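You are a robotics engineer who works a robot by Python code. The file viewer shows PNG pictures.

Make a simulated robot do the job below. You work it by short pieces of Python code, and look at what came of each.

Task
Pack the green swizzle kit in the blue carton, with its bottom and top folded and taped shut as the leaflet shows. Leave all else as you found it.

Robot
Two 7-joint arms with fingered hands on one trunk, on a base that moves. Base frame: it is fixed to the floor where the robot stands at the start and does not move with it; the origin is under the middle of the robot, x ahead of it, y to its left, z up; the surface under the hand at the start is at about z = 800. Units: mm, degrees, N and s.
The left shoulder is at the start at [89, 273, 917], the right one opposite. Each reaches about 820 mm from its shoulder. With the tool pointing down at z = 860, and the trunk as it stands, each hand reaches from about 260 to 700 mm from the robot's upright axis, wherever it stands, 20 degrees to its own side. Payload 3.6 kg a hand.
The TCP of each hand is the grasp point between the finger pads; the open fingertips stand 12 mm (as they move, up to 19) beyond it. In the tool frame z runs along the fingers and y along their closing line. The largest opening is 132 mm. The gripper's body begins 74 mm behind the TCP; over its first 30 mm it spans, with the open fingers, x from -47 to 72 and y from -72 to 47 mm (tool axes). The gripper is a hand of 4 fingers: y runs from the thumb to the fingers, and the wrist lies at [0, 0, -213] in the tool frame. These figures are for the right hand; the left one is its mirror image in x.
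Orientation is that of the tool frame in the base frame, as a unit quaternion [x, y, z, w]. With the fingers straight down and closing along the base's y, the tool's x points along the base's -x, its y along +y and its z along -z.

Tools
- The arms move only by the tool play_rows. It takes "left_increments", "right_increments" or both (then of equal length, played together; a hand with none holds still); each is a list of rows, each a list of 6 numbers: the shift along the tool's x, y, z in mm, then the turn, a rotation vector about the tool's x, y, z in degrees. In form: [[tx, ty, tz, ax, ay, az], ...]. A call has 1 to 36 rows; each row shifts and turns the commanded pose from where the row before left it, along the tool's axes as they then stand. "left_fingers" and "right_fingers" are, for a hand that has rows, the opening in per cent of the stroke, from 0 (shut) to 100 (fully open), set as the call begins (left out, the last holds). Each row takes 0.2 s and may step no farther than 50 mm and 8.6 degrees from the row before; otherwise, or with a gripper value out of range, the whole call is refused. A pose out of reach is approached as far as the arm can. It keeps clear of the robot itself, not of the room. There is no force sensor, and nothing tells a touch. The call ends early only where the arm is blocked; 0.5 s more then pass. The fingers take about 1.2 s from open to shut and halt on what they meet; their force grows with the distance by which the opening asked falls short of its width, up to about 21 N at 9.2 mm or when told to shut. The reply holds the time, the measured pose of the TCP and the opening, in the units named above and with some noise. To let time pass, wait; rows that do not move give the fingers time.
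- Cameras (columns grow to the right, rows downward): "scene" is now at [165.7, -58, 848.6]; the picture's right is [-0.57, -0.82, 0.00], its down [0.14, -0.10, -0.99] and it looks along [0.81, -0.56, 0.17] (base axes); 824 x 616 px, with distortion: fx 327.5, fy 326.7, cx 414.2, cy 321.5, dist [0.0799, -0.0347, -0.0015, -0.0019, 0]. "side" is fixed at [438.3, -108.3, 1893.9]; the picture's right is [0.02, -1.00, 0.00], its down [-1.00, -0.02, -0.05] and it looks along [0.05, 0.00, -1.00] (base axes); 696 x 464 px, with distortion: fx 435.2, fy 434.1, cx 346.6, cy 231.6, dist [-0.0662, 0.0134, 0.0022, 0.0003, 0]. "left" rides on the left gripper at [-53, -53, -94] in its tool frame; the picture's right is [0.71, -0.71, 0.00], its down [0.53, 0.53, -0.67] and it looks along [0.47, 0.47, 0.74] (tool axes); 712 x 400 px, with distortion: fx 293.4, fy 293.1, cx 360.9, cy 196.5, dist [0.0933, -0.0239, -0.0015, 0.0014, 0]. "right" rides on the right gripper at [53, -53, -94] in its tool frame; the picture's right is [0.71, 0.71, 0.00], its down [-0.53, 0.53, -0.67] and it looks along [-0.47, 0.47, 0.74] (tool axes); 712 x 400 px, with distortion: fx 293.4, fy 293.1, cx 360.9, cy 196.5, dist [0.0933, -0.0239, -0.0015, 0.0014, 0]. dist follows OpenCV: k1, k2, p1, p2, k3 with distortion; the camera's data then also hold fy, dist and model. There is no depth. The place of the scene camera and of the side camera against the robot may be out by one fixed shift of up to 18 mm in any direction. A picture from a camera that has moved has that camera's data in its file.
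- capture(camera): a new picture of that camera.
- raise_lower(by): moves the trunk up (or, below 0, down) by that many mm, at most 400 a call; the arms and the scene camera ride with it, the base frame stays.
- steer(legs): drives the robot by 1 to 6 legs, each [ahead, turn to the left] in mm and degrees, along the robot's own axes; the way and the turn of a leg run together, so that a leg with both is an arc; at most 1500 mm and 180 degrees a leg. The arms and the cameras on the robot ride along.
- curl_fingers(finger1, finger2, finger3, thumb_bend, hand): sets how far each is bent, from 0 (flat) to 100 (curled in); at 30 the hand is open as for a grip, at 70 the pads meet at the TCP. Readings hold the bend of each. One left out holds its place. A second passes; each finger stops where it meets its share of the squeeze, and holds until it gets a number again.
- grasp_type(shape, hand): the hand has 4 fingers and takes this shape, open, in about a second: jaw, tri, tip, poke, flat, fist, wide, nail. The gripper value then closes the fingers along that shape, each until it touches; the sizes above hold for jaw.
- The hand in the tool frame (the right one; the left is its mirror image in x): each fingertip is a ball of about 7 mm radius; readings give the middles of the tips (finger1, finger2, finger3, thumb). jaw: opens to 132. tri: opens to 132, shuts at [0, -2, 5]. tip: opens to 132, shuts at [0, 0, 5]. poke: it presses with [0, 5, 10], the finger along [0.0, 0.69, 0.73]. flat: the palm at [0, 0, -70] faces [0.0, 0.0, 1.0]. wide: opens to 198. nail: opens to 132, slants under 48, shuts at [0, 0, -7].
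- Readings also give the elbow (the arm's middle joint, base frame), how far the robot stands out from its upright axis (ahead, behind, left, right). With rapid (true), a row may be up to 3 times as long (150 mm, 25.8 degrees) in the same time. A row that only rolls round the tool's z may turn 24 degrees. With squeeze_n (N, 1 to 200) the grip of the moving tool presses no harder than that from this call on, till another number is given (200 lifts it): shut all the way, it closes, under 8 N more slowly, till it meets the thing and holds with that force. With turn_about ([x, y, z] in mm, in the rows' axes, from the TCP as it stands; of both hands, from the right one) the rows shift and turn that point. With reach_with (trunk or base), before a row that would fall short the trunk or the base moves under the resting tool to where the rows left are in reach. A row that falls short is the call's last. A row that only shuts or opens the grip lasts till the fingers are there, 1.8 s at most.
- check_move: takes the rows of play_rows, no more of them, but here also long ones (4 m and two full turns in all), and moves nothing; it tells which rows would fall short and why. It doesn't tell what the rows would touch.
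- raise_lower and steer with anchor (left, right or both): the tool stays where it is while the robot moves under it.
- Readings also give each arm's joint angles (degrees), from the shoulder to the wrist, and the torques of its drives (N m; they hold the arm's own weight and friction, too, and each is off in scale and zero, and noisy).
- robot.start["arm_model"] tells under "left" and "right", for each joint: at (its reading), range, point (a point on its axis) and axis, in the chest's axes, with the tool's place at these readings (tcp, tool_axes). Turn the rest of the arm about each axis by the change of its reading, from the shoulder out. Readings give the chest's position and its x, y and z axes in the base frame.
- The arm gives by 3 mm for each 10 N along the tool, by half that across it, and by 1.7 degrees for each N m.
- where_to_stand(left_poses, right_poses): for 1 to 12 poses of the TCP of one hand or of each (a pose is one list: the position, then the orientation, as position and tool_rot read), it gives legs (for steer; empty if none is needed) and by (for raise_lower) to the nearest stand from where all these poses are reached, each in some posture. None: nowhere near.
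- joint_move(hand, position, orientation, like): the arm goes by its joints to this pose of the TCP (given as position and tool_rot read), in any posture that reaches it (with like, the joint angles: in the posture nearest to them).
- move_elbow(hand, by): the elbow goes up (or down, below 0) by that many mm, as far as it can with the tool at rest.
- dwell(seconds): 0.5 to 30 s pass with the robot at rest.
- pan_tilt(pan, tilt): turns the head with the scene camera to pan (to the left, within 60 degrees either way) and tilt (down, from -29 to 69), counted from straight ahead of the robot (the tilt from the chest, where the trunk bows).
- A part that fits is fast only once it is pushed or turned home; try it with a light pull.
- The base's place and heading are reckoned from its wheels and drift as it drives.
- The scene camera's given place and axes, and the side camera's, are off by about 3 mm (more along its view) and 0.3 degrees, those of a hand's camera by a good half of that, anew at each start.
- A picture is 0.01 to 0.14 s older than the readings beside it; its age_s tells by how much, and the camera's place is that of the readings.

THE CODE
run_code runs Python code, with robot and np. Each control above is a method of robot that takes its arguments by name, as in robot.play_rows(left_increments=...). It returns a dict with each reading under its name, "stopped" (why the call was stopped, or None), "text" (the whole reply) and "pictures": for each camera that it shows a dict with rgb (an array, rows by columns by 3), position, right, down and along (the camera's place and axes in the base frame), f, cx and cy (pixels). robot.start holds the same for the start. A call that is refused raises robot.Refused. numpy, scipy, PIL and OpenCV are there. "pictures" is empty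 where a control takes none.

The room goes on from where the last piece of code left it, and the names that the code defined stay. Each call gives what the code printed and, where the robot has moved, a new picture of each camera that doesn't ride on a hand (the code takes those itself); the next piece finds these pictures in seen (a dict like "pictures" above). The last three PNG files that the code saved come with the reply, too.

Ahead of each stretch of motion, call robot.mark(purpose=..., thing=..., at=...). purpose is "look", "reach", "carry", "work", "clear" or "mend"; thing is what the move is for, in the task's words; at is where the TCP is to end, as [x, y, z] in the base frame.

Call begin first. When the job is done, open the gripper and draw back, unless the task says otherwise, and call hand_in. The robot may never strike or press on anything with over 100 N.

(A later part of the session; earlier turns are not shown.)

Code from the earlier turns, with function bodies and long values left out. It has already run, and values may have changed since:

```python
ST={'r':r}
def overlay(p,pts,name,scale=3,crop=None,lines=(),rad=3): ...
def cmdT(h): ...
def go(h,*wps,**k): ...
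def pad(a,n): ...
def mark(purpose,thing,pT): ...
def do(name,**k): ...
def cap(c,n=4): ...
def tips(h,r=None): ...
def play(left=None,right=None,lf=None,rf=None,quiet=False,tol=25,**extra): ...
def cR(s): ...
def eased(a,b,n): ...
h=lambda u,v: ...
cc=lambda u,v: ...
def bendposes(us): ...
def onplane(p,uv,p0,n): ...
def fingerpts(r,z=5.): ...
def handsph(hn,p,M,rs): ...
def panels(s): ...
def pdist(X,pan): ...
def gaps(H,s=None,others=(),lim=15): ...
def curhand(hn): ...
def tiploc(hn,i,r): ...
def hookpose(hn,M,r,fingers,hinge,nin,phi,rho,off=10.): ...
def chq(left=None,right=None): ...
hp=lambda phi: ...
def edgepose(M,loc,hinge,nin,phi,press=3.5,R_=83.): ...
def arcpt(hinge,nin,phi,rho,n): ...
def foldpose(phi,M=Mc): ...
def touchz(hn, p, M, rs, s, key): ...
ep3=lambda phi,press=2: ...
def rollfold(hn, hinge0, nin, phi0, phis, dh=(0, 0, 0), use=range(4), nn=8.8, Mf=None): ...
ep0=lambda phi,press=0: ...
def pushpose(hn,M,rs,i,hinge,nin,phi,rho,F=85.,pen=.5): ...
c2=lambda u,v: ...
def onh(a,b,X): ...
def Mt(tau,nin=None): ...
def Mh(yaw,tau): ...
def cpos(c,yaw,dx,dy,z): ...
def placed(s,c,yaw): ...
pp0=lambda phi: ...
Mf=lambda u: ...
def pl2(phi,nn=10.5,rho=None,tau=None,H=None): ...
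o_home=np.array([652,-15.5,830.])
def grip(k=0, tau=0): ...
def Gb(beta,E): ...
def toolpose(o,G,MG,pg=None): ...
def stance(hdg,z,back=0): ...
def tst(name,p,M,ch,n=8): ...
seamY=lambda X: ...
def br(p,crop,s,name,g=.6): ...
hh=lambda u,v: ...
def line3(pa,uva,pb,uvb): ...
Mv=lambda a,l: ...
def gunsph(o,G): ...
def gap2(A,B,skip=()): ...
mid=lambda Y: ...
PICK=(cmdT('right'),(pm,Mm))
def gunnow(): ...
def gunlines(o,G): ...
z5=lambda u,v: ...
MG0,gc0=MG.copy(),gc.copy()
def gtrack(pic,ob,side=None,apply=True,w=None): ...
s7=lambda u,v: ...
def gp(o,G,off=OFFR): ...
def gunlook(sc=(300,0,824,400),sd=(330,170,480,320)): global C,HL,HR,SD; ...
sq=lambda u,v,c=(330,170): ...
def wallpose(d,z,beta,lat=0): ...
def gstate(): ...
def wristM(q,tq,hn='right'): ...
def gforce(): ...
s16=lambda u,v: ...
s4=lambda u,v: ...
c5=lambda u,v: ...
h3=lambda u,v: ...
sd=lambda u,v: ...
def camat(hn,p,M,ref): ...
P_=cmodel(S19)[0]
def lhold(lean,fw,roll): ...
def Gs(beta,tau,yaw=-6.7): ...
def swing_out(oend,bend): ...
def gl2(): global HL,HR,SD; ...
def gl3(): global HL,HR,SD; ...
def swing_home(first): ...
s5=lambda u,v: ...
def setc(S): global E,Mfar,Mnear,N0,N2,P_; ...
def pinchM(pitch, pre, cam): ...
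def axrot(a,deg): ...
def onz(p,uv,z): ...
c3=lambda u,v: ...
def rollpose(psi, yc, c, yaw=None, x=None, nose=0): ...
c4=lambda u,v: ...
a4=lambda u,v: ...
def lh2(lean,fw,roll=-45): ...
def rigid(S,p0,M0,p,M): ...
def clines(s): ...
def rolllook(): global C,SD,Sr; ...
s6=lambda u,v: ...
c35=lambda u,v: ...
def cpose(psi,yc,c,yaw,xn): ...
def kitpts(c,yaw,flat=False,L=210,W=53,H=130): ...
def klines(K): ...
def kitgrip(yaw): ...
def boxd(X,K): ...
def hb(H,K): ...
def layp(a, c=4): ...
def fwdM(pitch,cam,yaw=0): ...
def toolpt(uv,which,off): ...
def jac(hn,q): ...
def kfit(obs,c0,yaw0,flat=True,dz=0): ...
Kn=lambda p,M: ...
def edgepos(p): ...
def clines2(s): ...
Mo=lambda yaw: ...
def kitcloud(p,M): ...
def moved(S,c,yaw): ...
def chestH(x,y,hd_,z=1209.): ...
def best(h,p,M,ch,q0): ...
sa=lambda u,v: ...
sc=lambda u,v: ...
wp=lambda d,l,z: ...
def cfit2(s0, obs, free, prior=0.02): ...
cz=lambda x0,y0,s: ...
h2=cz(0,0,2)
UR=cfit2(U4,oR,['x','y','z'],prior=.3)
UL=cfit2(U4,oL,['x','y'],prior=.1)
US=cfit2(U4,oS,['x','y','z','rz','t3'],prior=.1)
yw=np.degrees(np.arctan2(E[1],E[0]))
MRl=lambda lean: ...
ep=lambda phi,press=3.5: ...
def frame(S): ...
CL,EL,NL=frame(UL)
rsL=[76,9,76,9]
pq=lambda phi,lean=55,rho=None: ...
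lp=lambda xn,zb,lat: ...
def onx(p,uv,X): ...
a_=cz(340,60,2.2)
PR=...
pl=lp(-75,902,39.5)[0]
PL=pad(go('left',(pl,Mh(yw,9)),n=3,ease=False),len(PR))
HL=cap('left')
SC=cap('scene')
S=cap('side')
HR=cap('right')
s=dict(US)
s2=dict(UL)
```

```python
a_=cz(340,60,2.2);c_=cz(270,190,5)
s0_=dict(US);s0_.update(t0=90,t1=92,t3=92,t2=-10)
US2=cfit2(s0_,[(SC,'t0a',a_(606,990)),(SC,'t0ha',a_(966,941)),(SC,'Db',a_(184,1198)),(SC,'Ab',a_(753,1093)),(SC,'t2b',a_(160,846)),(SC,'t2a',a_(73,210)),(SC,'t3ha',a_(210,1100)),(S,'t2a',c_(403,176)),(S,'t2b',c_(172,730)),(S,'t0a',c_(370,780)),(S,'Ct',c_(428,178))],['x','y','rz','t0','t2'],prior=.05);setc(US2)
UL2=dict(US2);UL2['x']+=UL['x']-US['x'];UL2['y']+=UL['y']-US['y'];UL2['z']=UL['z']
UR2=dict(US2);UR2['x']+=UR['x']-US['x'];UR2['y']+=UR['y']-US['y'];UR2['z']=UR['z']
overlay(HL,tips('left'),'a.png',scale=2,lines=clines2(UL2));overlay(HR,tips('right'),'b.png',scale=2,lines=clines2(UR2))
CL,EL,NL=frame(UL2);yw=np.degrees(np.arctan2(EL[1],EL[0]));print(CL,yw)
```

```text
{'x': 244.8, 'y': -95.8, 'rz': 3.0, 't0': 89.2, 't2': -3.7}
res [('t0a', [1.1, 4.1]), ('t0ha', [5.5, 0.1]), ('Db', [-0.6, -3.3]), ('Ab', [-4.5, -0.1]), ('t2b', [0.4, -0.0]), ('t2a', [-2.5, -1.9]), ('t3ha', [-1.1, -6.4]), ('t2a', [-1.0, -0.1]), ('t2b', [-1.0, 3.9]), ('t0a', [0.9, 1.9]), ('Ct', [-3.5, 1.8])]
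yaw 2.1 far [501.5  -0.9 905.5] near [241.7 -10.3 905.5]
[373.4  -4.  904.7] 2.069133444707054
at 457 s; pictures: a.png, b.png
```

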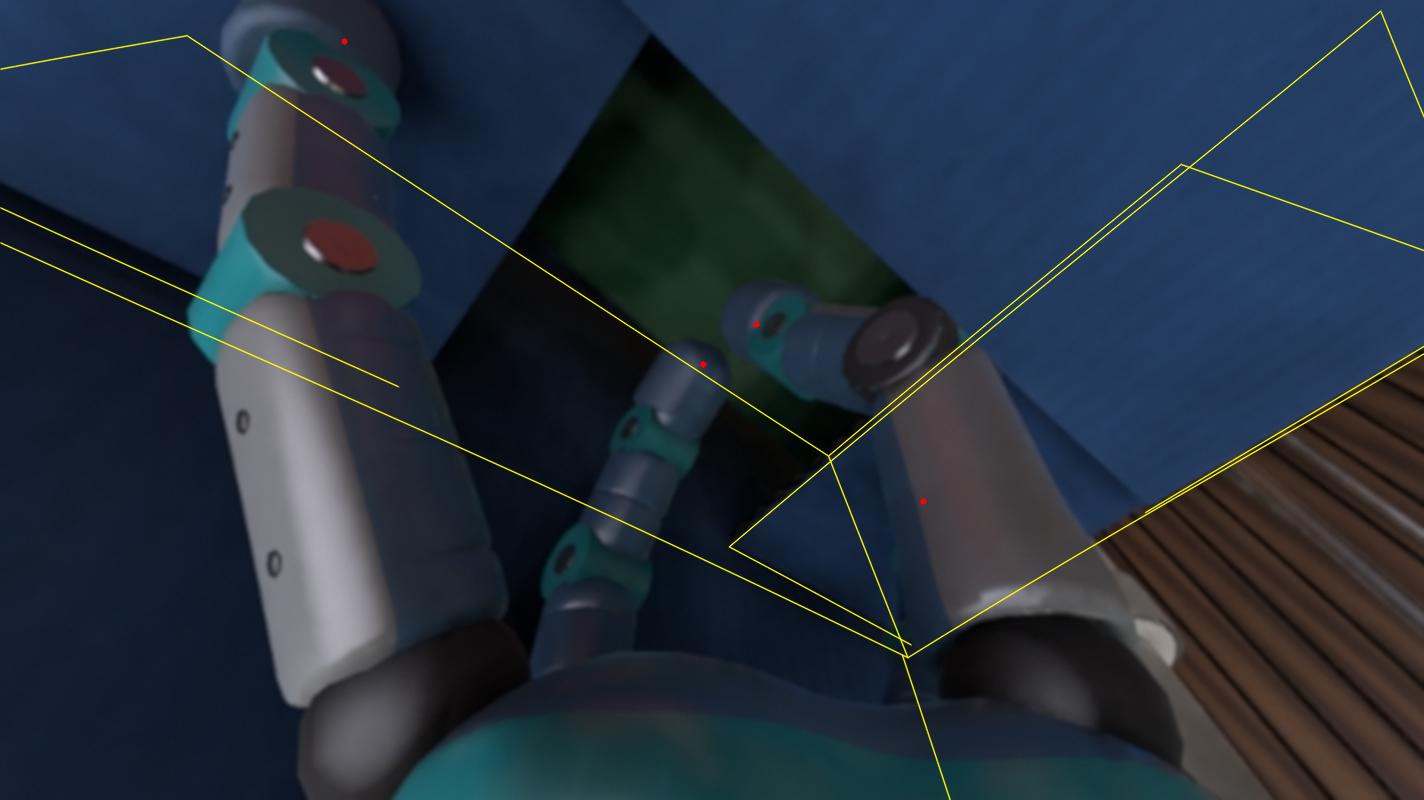

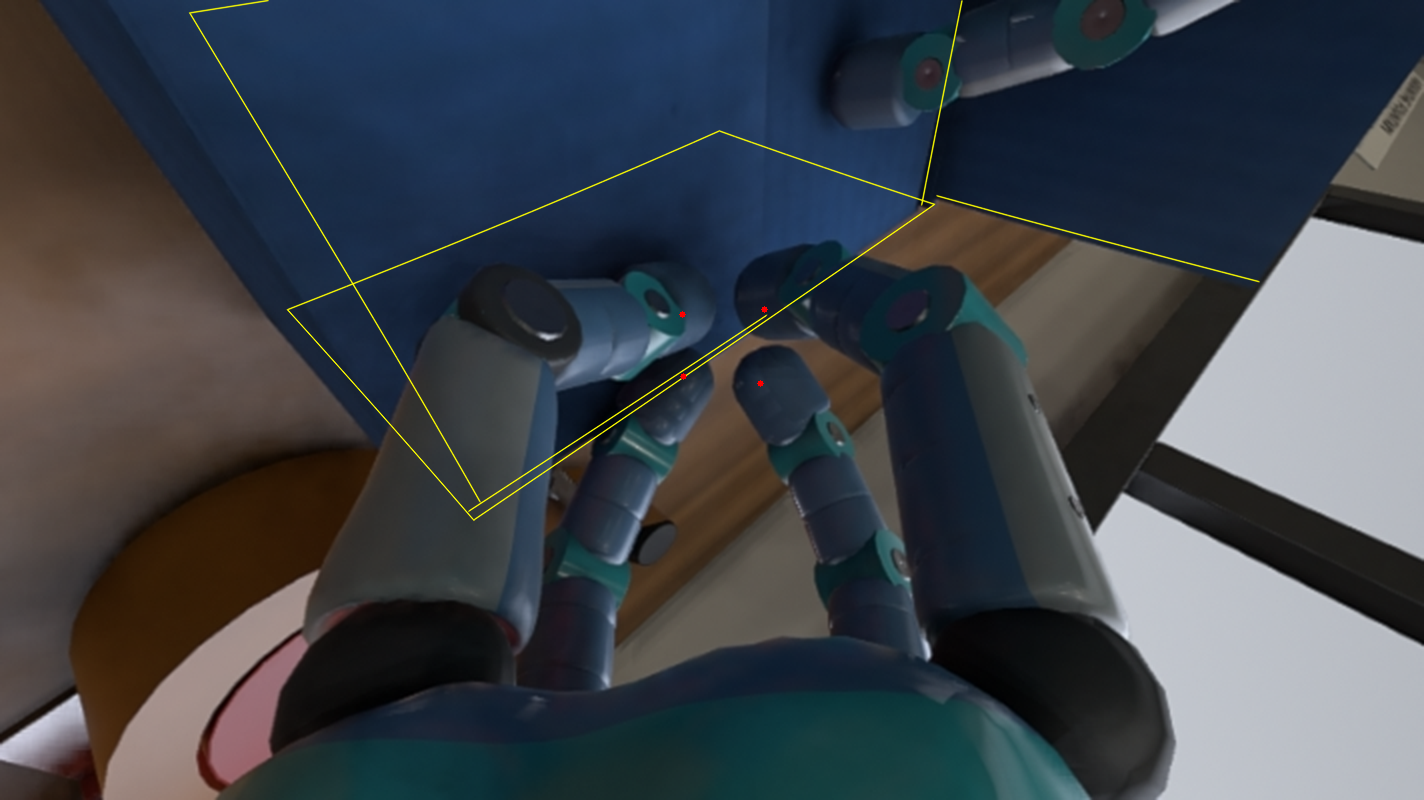

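```python
H2=CL-70*EL+85.5*NL;rL=42
def pl3(phi,nn=10.,rho=None,tau=None):
    tau=np.interp(phi,[-3,30,60,90],[5,12,8,0]) if tau is None else tau
    M=Mh(yw,tau);rho=np.interp(phi,[0,50,90],[76,68,63]) if rho is None else rho
    return arcpt(H2,-NL,phi,rho,nn)-M@np.array([0,0,8.5]),M
hov=pl3(-2,15,104)
pc,Mc=cmdT('left')
PL=go('left',(pc+[0,-2,40],Mh(yw,5)),(pc+[-8,-2,92],Mh(yw,4)),(hov[0]+[15,-25,6],Mh(yw,5)),hov,step=28,blend=12)
pr,Mr=cmdT('right');PR=pad([(pr-[0,0,1.5],Mr),(pr-[0,0,3],Mr)],len(PL))
print(len(PL),chq(left=PL,right=PR));HRs=curhand('right');s=dict(UL2);s['t2']=-1
for p,M in PL: print(p.round(0),gaps(handsph('left',p,M,rsL),s,[HRs],lim=8))
assert chq(left=PL,right=PR).startswith('every')
mark('reach','left long top flap',hov[0]);play(left=PL,right=PR)
do('curl_fingers',finger1=50,finger2=69,finger3=50,thumb_bend=40,hand='left');print(np.array(ST['r']['left_fingertips']).round(1))
HL=cap('left');SC=cap('scene');S=cap('side')
overlay(HL,tips('left'),'a.png',scale=2,lines=clines2(s)[-4:]);overlay(S,np.r_[tips('right'),tips('left')],'c.png',scale=5,crop=(270,190,480,385),lines=clines2(s)[-4:])
```

```text
9 every row is in reach
[375.  26. 918.] {'t1': (2.8, 'f1.0'), 't2': (-1.3, 'f2.7'), 't3': (3.1, 'f3.0')}
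[375.  25. 940.] {'t2': (5.7, 'f2.4')}
[372.  25. 966.] {}
[368.  25. 992.] {}
[ 354.   37. 1005.] {}
[ 335.   54. 1013.] {}
[ 317.   72. 1021.] {}
[ 305.   89. 1019.] {}
[ 300.   98. 1017.] {}
t 459.6 stopped None []
left T [ 299.4   97.3 1016.6] x [-1.0, -0.04, -0.0] y [-0.04, 1.0, -0.09] z [0.0, -0.09, -1.0] w 60.4 fingers [28.0, 69.0, 28.0, 69.0]
   err [-0.2 -1.   0. ] [-0.  -0.1  0. ] q [99.1, 26.5, -81.5, 121.4, -86.6, 73.6, 22.4] elb [ 366.   392.3 1287.2] leaf 114 tq [10.42, 3.95, 4.66, -0.9, -0.12, -0.06, 0.08]
right T [485.3 -36.2 921.4] x [-0.7, 0.51, 0.5] y [0.71, 0.48, 0.51] z [0.02, 0.71, -0.7] w 13.1 jaw [66.0, 66.0, 66.0, 66.0]
   err [0.1 1.7 5.3] [ 0.5 -0.3  0.1] q [37.6, 53.8, -44.4, 104.2, 94.5, -56.9, -1.3] elb [ 279.7 -397.6 1076.7] leaf 279 tq [5.36, 7.34, 1.28, 0.25, -0.86, -0.93, -0.04]
chest [  37.4   86.2 1209.5] heading 4.1
[[-51.3  -0.5   9.2]
 [  0.3   8.2   6.4]
 [ 50.7   0.4   9.2]
 [ -0.4 -54.8   5.5]]
at 461 s; pictures: scene, side, a.png, c.png
```

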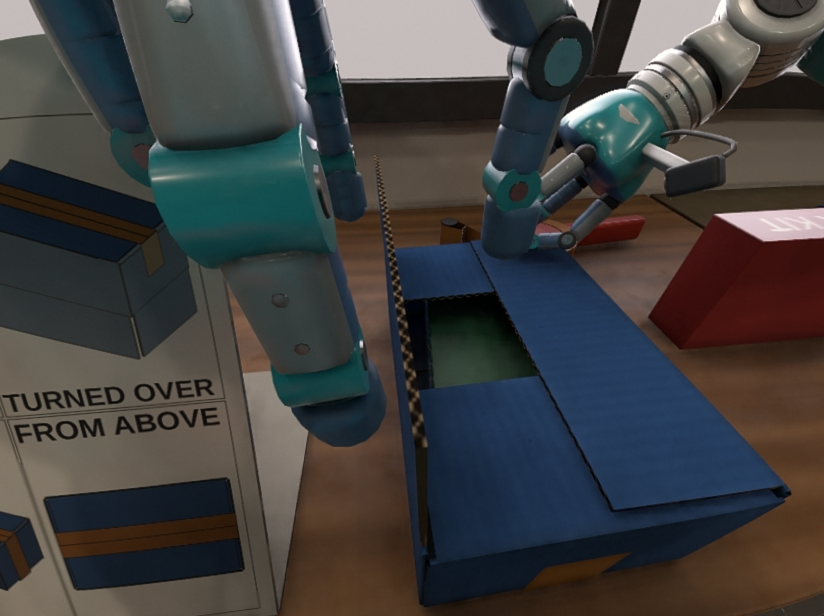

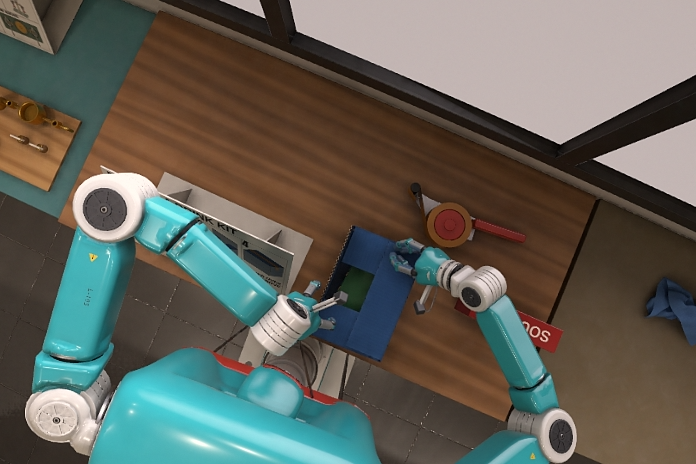

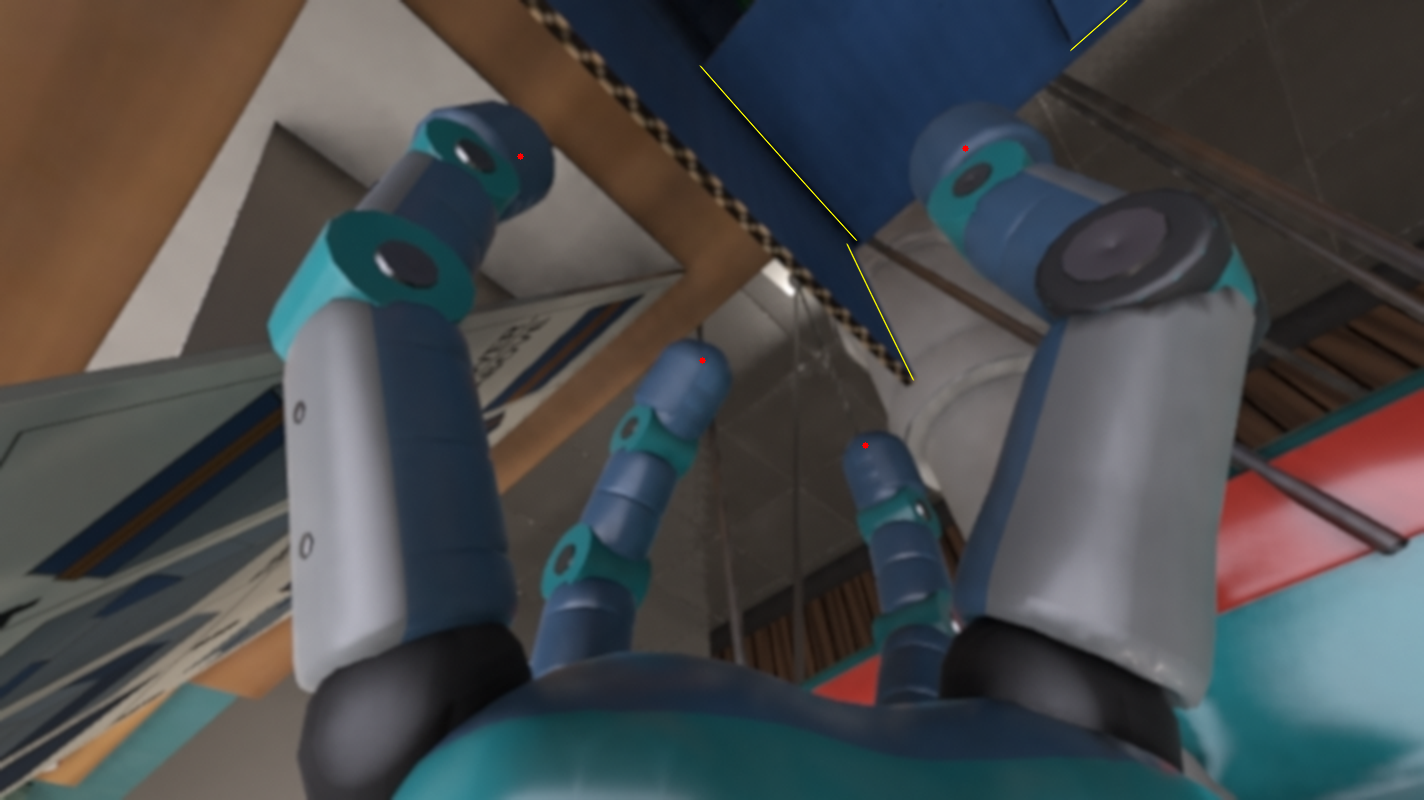

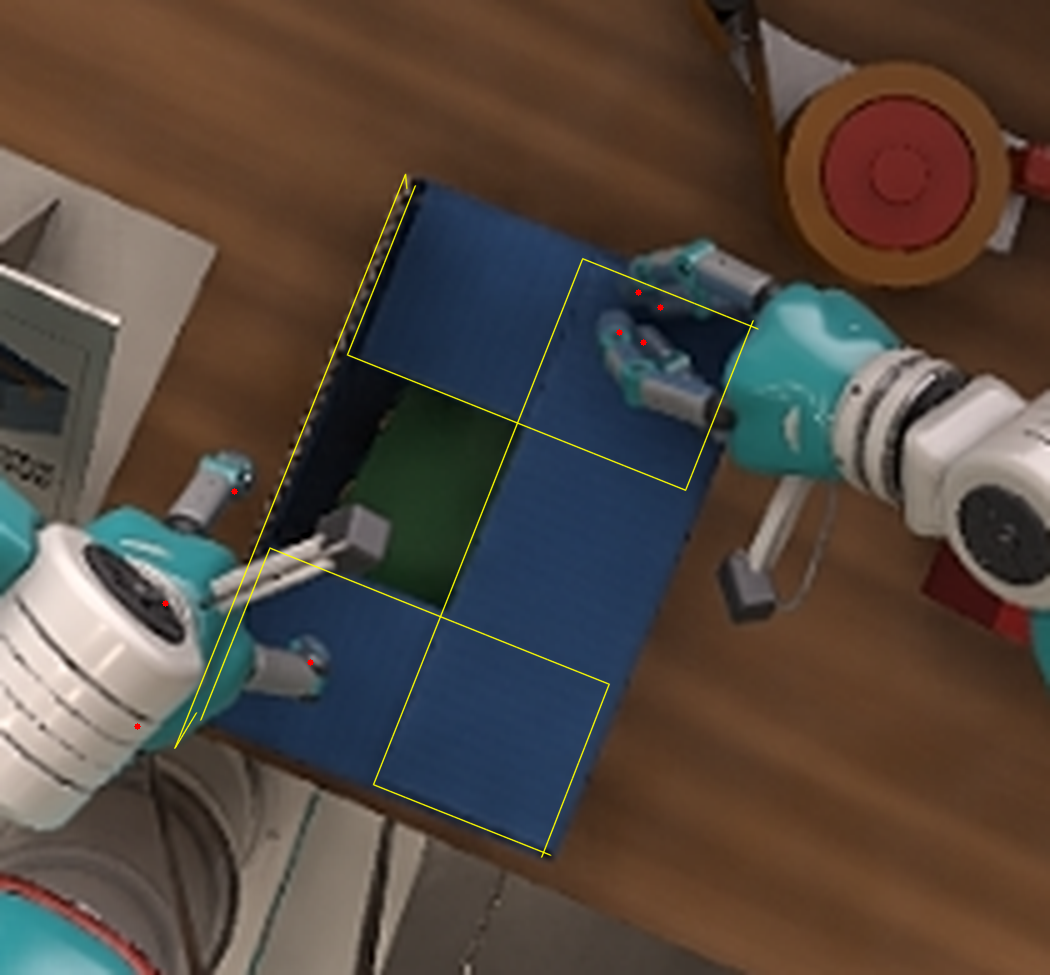

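```python
PL=[pl3(-2,14,92),pl3(-2,13,80),pl3(0,10,76),pl3(8),pl3(19),pl3(31),pl3(44),pl3(57),pl3(69),pl3(80,9.5),pl3(88,9,tau=-1)]
HRs=curhand('right')
for (p,M),f in zip(PL,(0,0,0,8,19,31,44,57,69,80,88)):
    s['t2']=f;print(p.round(0),gaps(handsph('left',p,M,[46,8,46,56]),s,[HRs],lim=8))
assert chq(left=PL).startswith('every')
mark('work','left long top flap',PL[-1][0]);play(left=PL);print(np.array(ST['r']['left_fingertips']).round(1),tips('left').round(1))
HL=cap('left');SC=cap('scene');S=cap('side');HR=cap('right');s['t2']=90
br(HL,(0,0,712,400),2,'a.png');br(HR,(0,0,712,400),2,'b.png');overlay(S,np.r_[tips('right'),tips('left')],'c.png',scale=5,crop=(270,190,480,385),lines=clines2(s)[-4:])
```

```text
[ 300.   97. 1005.] {}
[300.  95. 993.] {'t2': (6.1, 'f3.0')}
[300.  90. 989.] {'t2': (0.3, 'f3.0')}
[300.  79. 988.] {'t2': (0.9, 'f3.0')}
[301.  66. 985.] {'t2': (1.7, 'f3.0')}
[301.  53. 979.] {'t2': (2.4, 'f3.0')}
[302.  40. 970.] {'t2': (2.8, 'f3.0')}
[302.  29. 958.] {'t2': (3.2, 'f3.0')}
[302.  22. 946.] {'t2': (3.4, 'f3.0')}
[303.  18. 934.] {'t2': (3.0, 'f3.0')}
[303.  16. 924.] {'t0': (3.0, 'f4.0'), 't2': (2.5, 'f1.0')}
t 463.6 stopped None []
left T [301.7  13.4 926.7] x [-1.0, -0.03, -0.0] y [-0.03, 1.0, 0.01] z [0.0, 0.01, -1.0] w 54.3 fingers [50.0, 69.0, 50.0, 42.0]
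   err [-0.9 -2.4  2.3] [-0.6 -0.2 -0.1] q [96.4, 3.9, -89.9, 97.9, -91.0, 72.6, 20.4] elb [ 361.3  278.8 1229.3] leaf 137 tq [10.35, 2.6, 3.24, -0.24, 0.24, 0.24, 0.09]
chest [  37.2   86.1 1209.3] heading 4.1
[[-41.   -0.2   4.5]
 [  0.3   8.2   6.4]
 [ 41.3   0.    3.6]
 [  0.2 -56.1   6.5]] [[342.7  14.7 922.3]
 [301.1  21.7 920.4]
 [260.5  12.  923. ]
 [303.5 -42.6 919.8]]
at 464 s; pictures: scene, side, a.png, b.png, c.png
```

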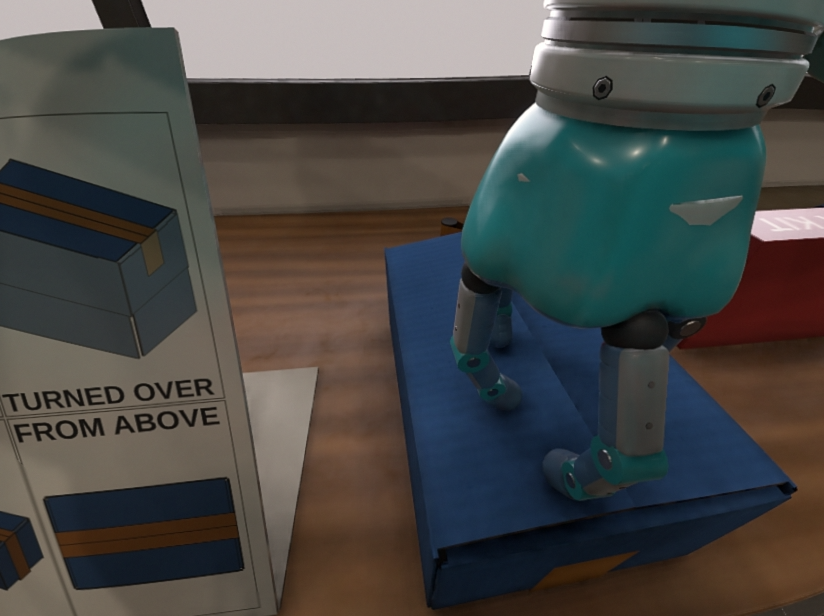

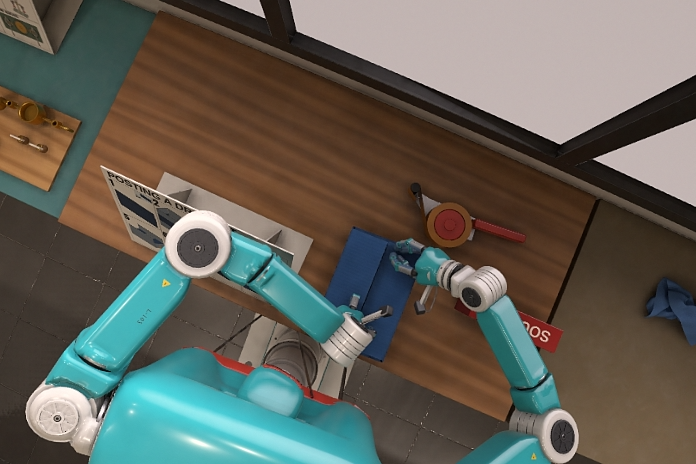

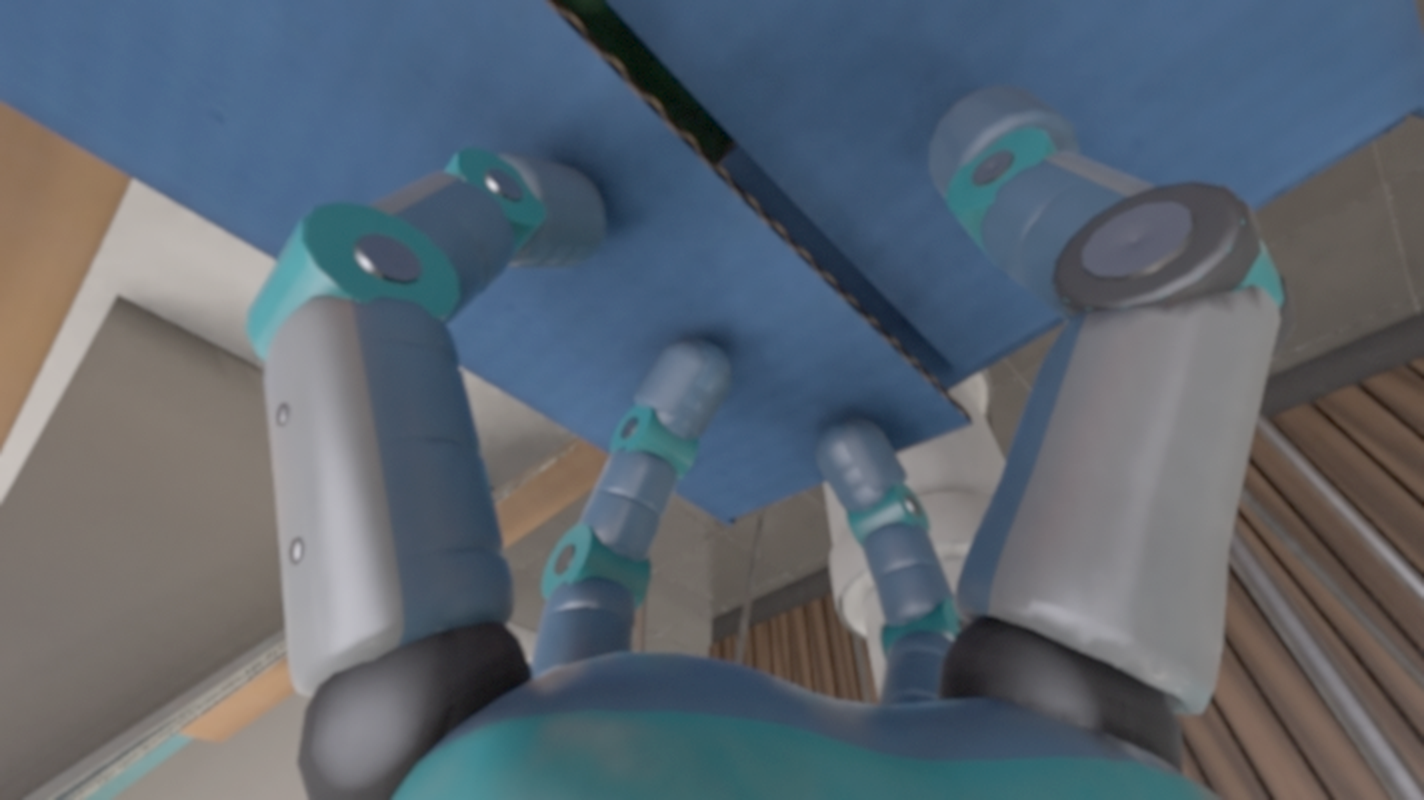

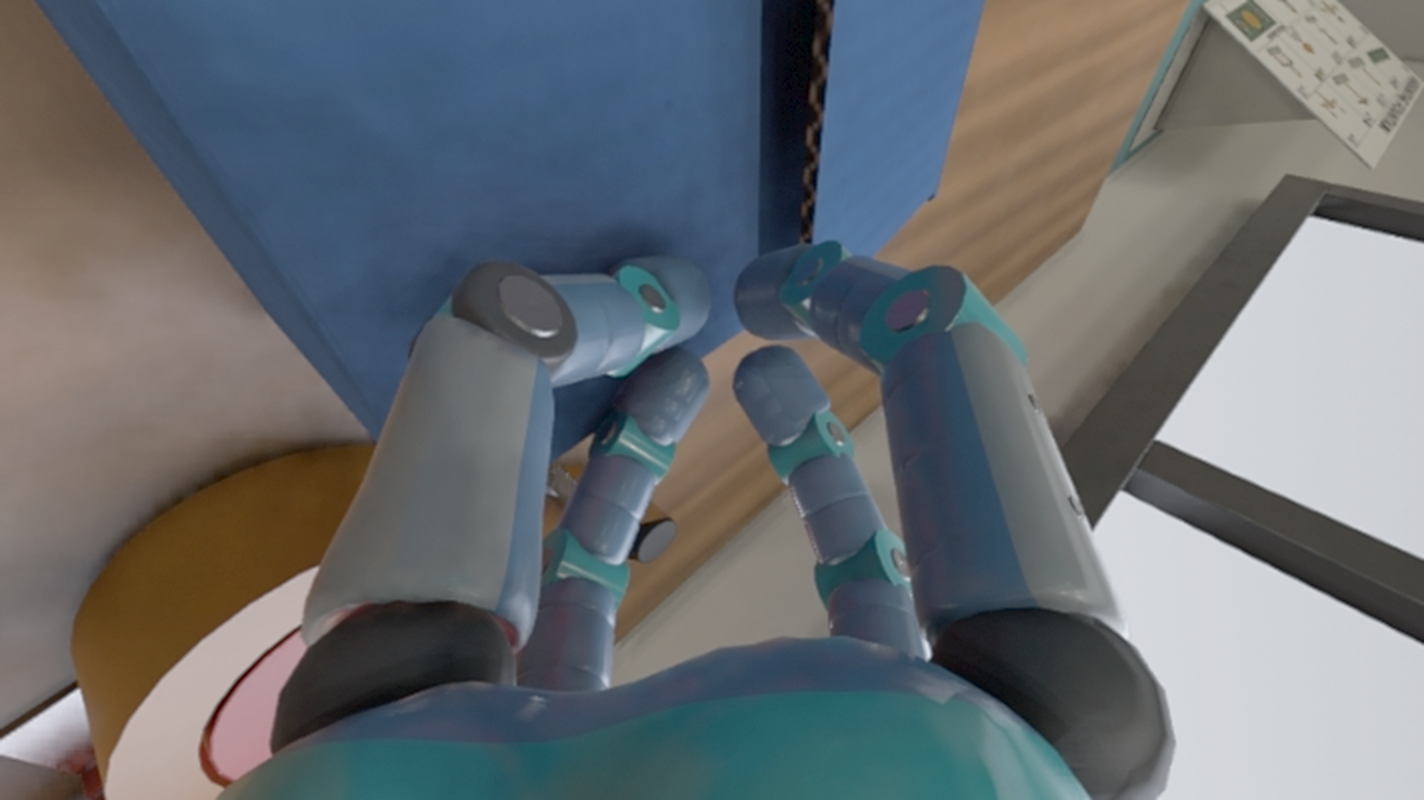

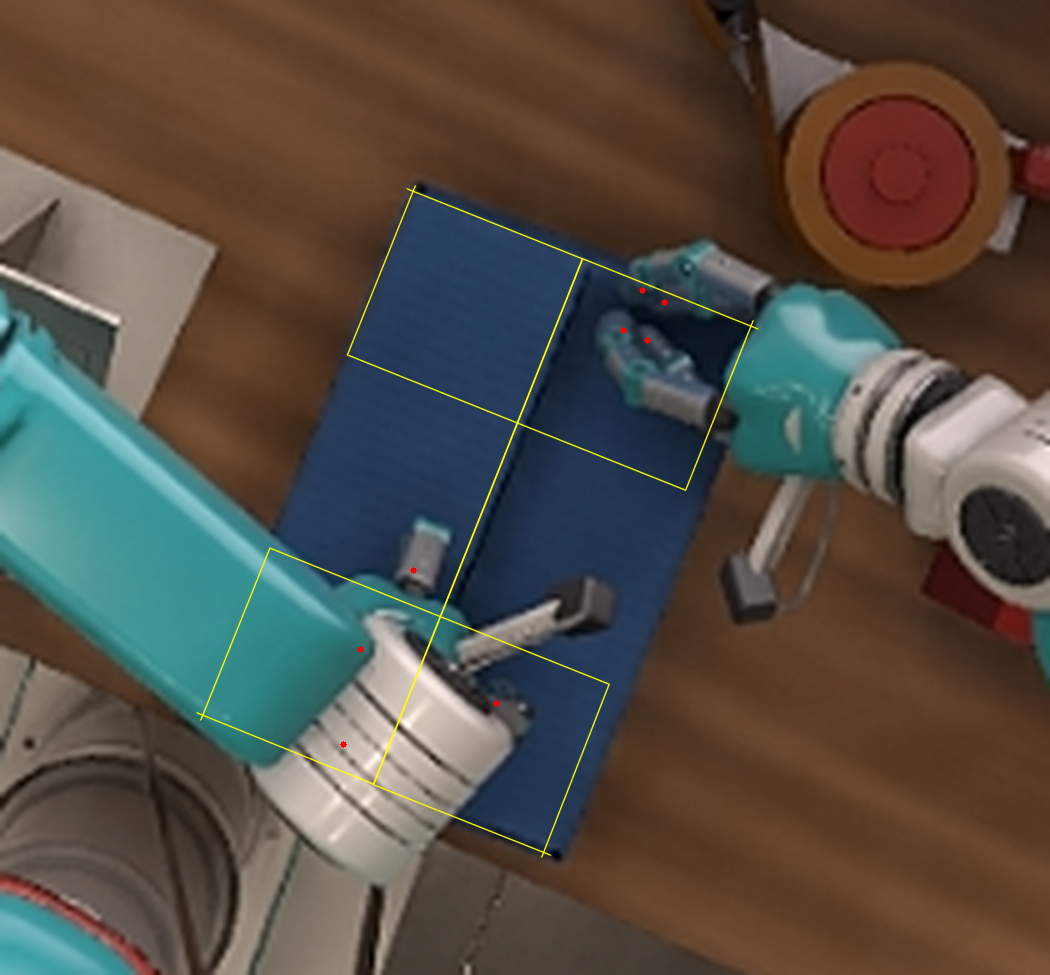

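```python
pc,Mc=cmdT('left');PL=go('left',(pc+[0,0,-13],Mc),n=3,ease=False)
assert chq(left=PL).startswith('every')
mark('work','long top flaps',PL[-1][0]);play(left=PL);print(np.array(ST['r']['left_fingertips']).round(1),tips('left').round(1))
HL=cap('left');SC=cap('scene');HR=cap('right')
br(HL,(0,0,712,400),2,'a.png');br(HR,(0,0,712,400),2,'b.png');br(SC,(370,200,824,616),2.6,'c.png')
```

```text
t 464.8 stopped None []
left T [301.2  15.4 916.5] x [-1.0, -0.03, -0.0] y [-0.03, 1.0, 0.01] z [0.0, 0.01, -1.0] w 54.2 fingers [50.0, 70.0, 50.0, 41.0]
   err [-1.4 -0.5  5.1] [-0.4 -0.2 -0.1] q [95.6, 3.2, -91.0, 97.4, -92.0, 72.0, 20.6] elb [ 359.2  279.8 1224.4] leaf 131 tq [7.64, 1.32, 1.53, -0.4, -0.12, -0.45, 0.07]
chest [  36.9   86.5 1209.4] heading 4.1
[[-39.8   0.7   5.2]
 [  0.5   8.5   4.8]
 [ 39.5  -0.2   4.2]
 [ -0.4 -56.1   4.8]] [[341.   17.5 911.5]
 [300.4  23.9 911.8]
 [261.7  13.9 912.1]
 [303.6 -40.6 911.1]]
at 465 s; pictures: scene, side, a.png, b.png, c.png
```

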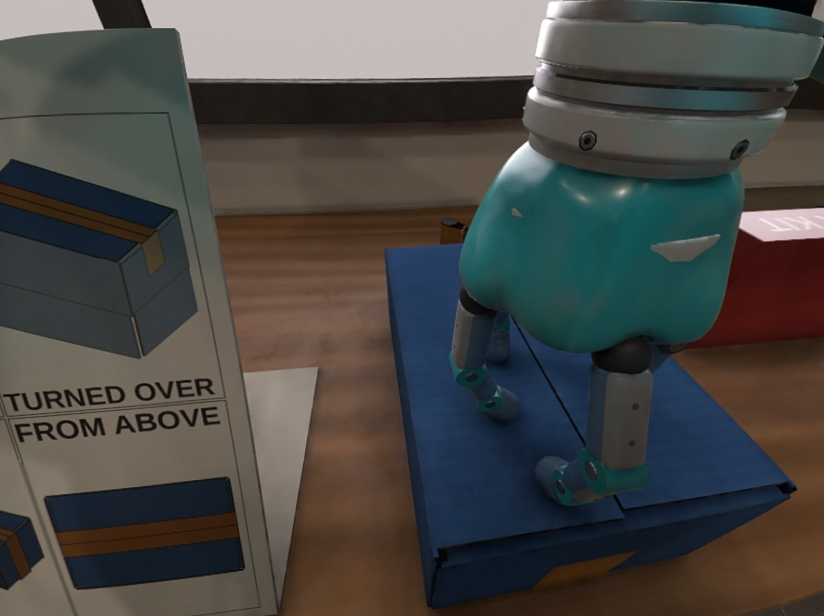

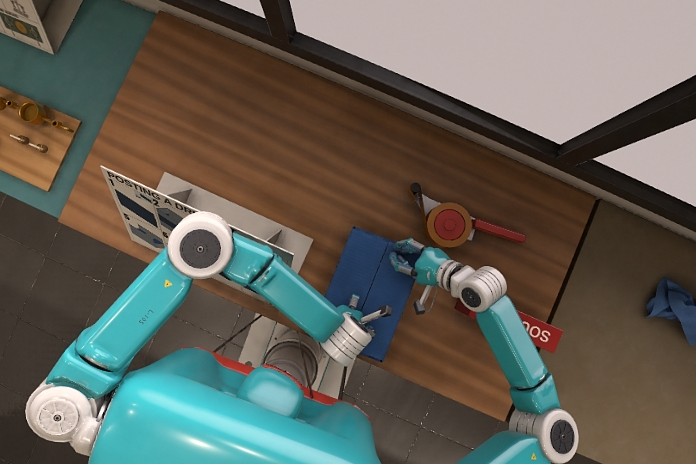

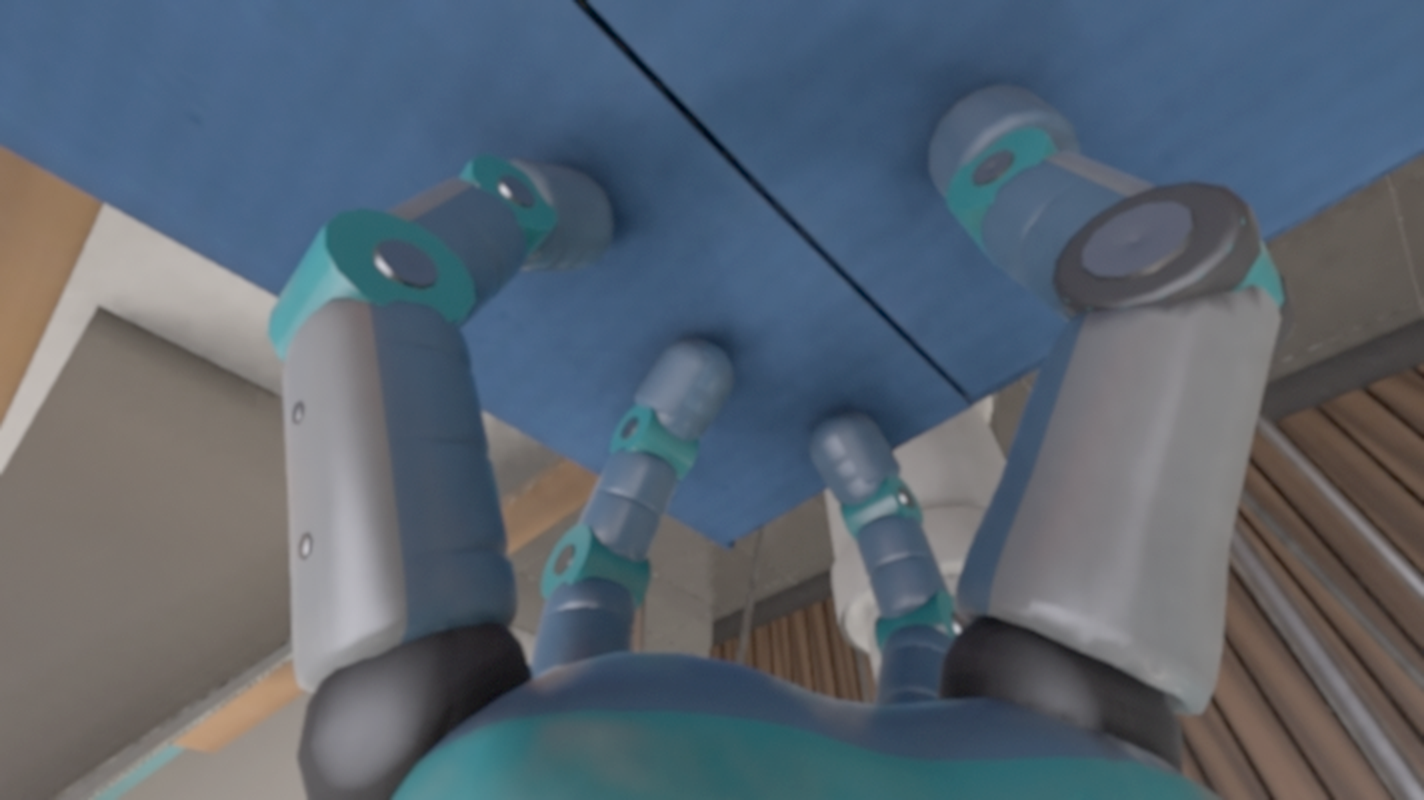

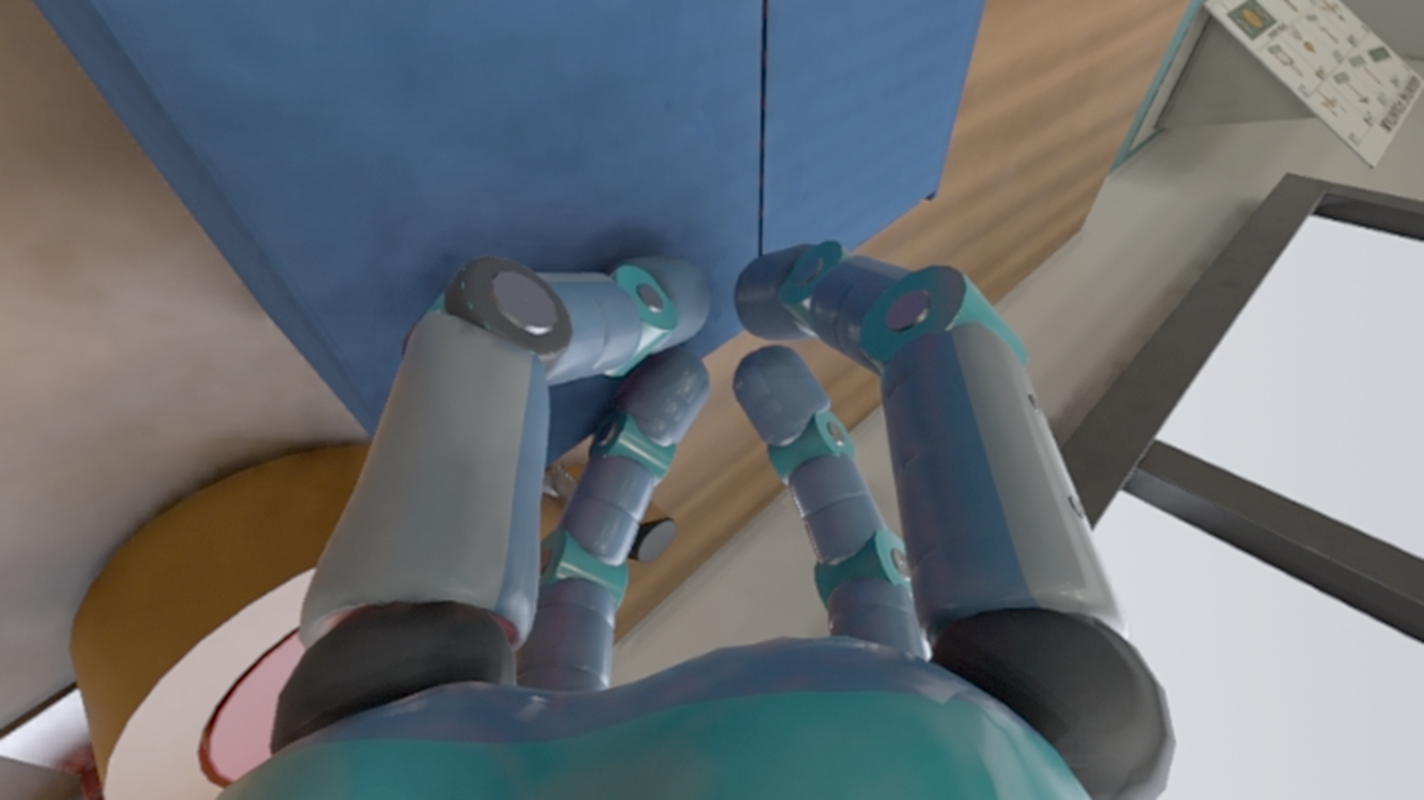

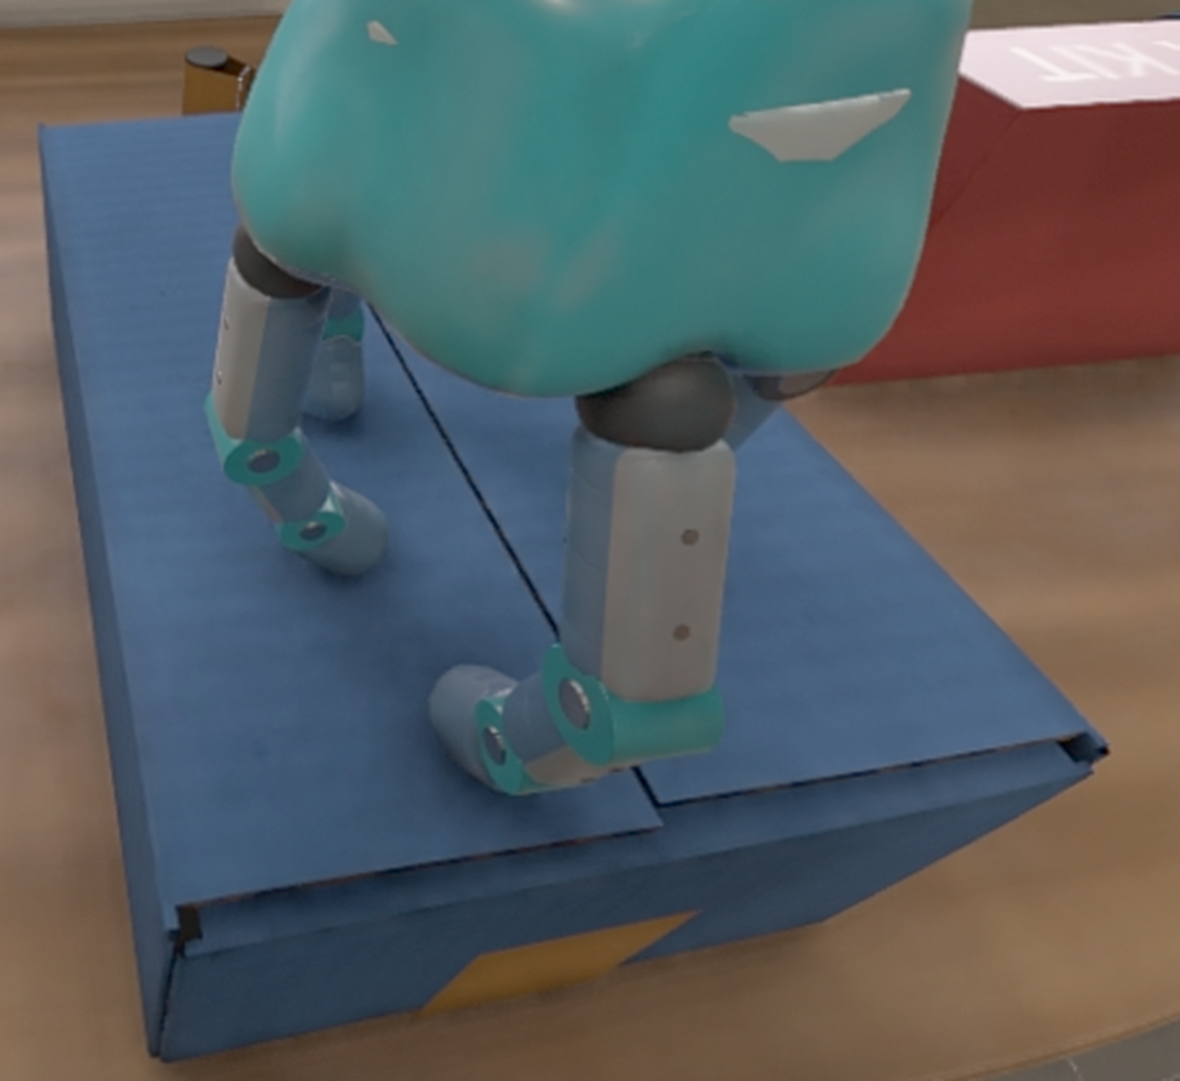

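```python
S=cap('side')
sR=dict(UR2);sR.update(t0=90,t2=90,t1=90,t3=90)
zt=904.6
print('R seam',[onz(HR,h2(*uv),zt).round(1)[:2].tolist() for uv in ((765,2),(761,254))],'far-left',onz(HR,h2(932,197),zt).round(1),'far edge',[onz(HR,h2(*uv),zt).round(1)[:2].tolist() for uv in ((862,244),(712,351),(560,456))],'left edge',onz(HR,h2(983,2),zt).round(1))
print('L seam',[onz(HL,h2(*uv),zt).round(1)[:2].tolist() for uv in ((581,2),(970,400))],'near-left',onz(HL,h2(732,545),zt).round(1),'left edge',onz(HL,h2(2,148),zt).round(1),'near right',onz(HL,h2(1420,165),zt).round(1))
setc(sR);print({k:P_[k].round(1).tolist() for k in ('At','Bt','Ct','Dt')})
overlay(S,np.r_[tips('right'),tips('left')],'c.png',scale=5,crop=(300,160,540,385),lines=clines2(sR)[:1]+gunlines(o_home,PICK[0][1]@MG0.T))
MG,gc=MG0.copy(),gc0.copy()
for z in (1209,1170,1140):
    ch=chestH(37,86.5,4.1,z)
    print(z,[best('right',*wallpose(d,zz,b),ch,[53,38,-47,42,-21,72,-116]) for d,zz,b in ((25,850,128),(0,850,128),(0,880,128))])
```

```text
R seam [[430.1, -8.3], [479.6, -6.2]] far-left [494.5  77.6 904.6] far edge [[495.6, 39.4], [499.4, -23.3], [501.5, -68.4]] left edge [442.9  77.  904.6]
L seam [[359.9, -9.4], [247.4, -14.0]] near-left [239.8  69.7 904.6] left edge [410.8  79.8 904.6] near right [248.2 -92.  904.6]
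yaw 2.1 far [502.   -1.7 903.1] near [242.2 -11.1 903.1]
{'At': [245.3, -96.6, 903.1], 'Bt': [505.1, -87.2, 903.1], 'Ct': [499.0, 83.7, 903.1], 'Dt': [239.1, 74.3, 903.1]}
1209 ['e14 q[65, 24, -56, 18, -17, 83, -120] leaf359 d602', 'e0 q[61, 27, -50, 27, -23, 81, -118] leaf346 d597', 'e0 q[60, 32, -50, 37, -23, 76, -114] leaf342 d587']
1170 ['e4 q[69, 24, -55, 15, -18, 86, -117] leaf362 d602', 'e0 q[61, 33, -50, 40, -23, 75, -112] leaf346 d584', 'e0 q[61, 36, -49, 45, -22, 72, -109] leaf342 d576']
1140 ['e0 q[69, 27, -50, 22, -22, 83, -113] leaf364 d600', 'e0 q[61, 36, -49, 45, -22, 72, -109] leaf346 d576', 'e0 q[63, 38, -49, 49, -22, 70, -105] leaf342 d570']
at 465 s; pictures: c.png
```

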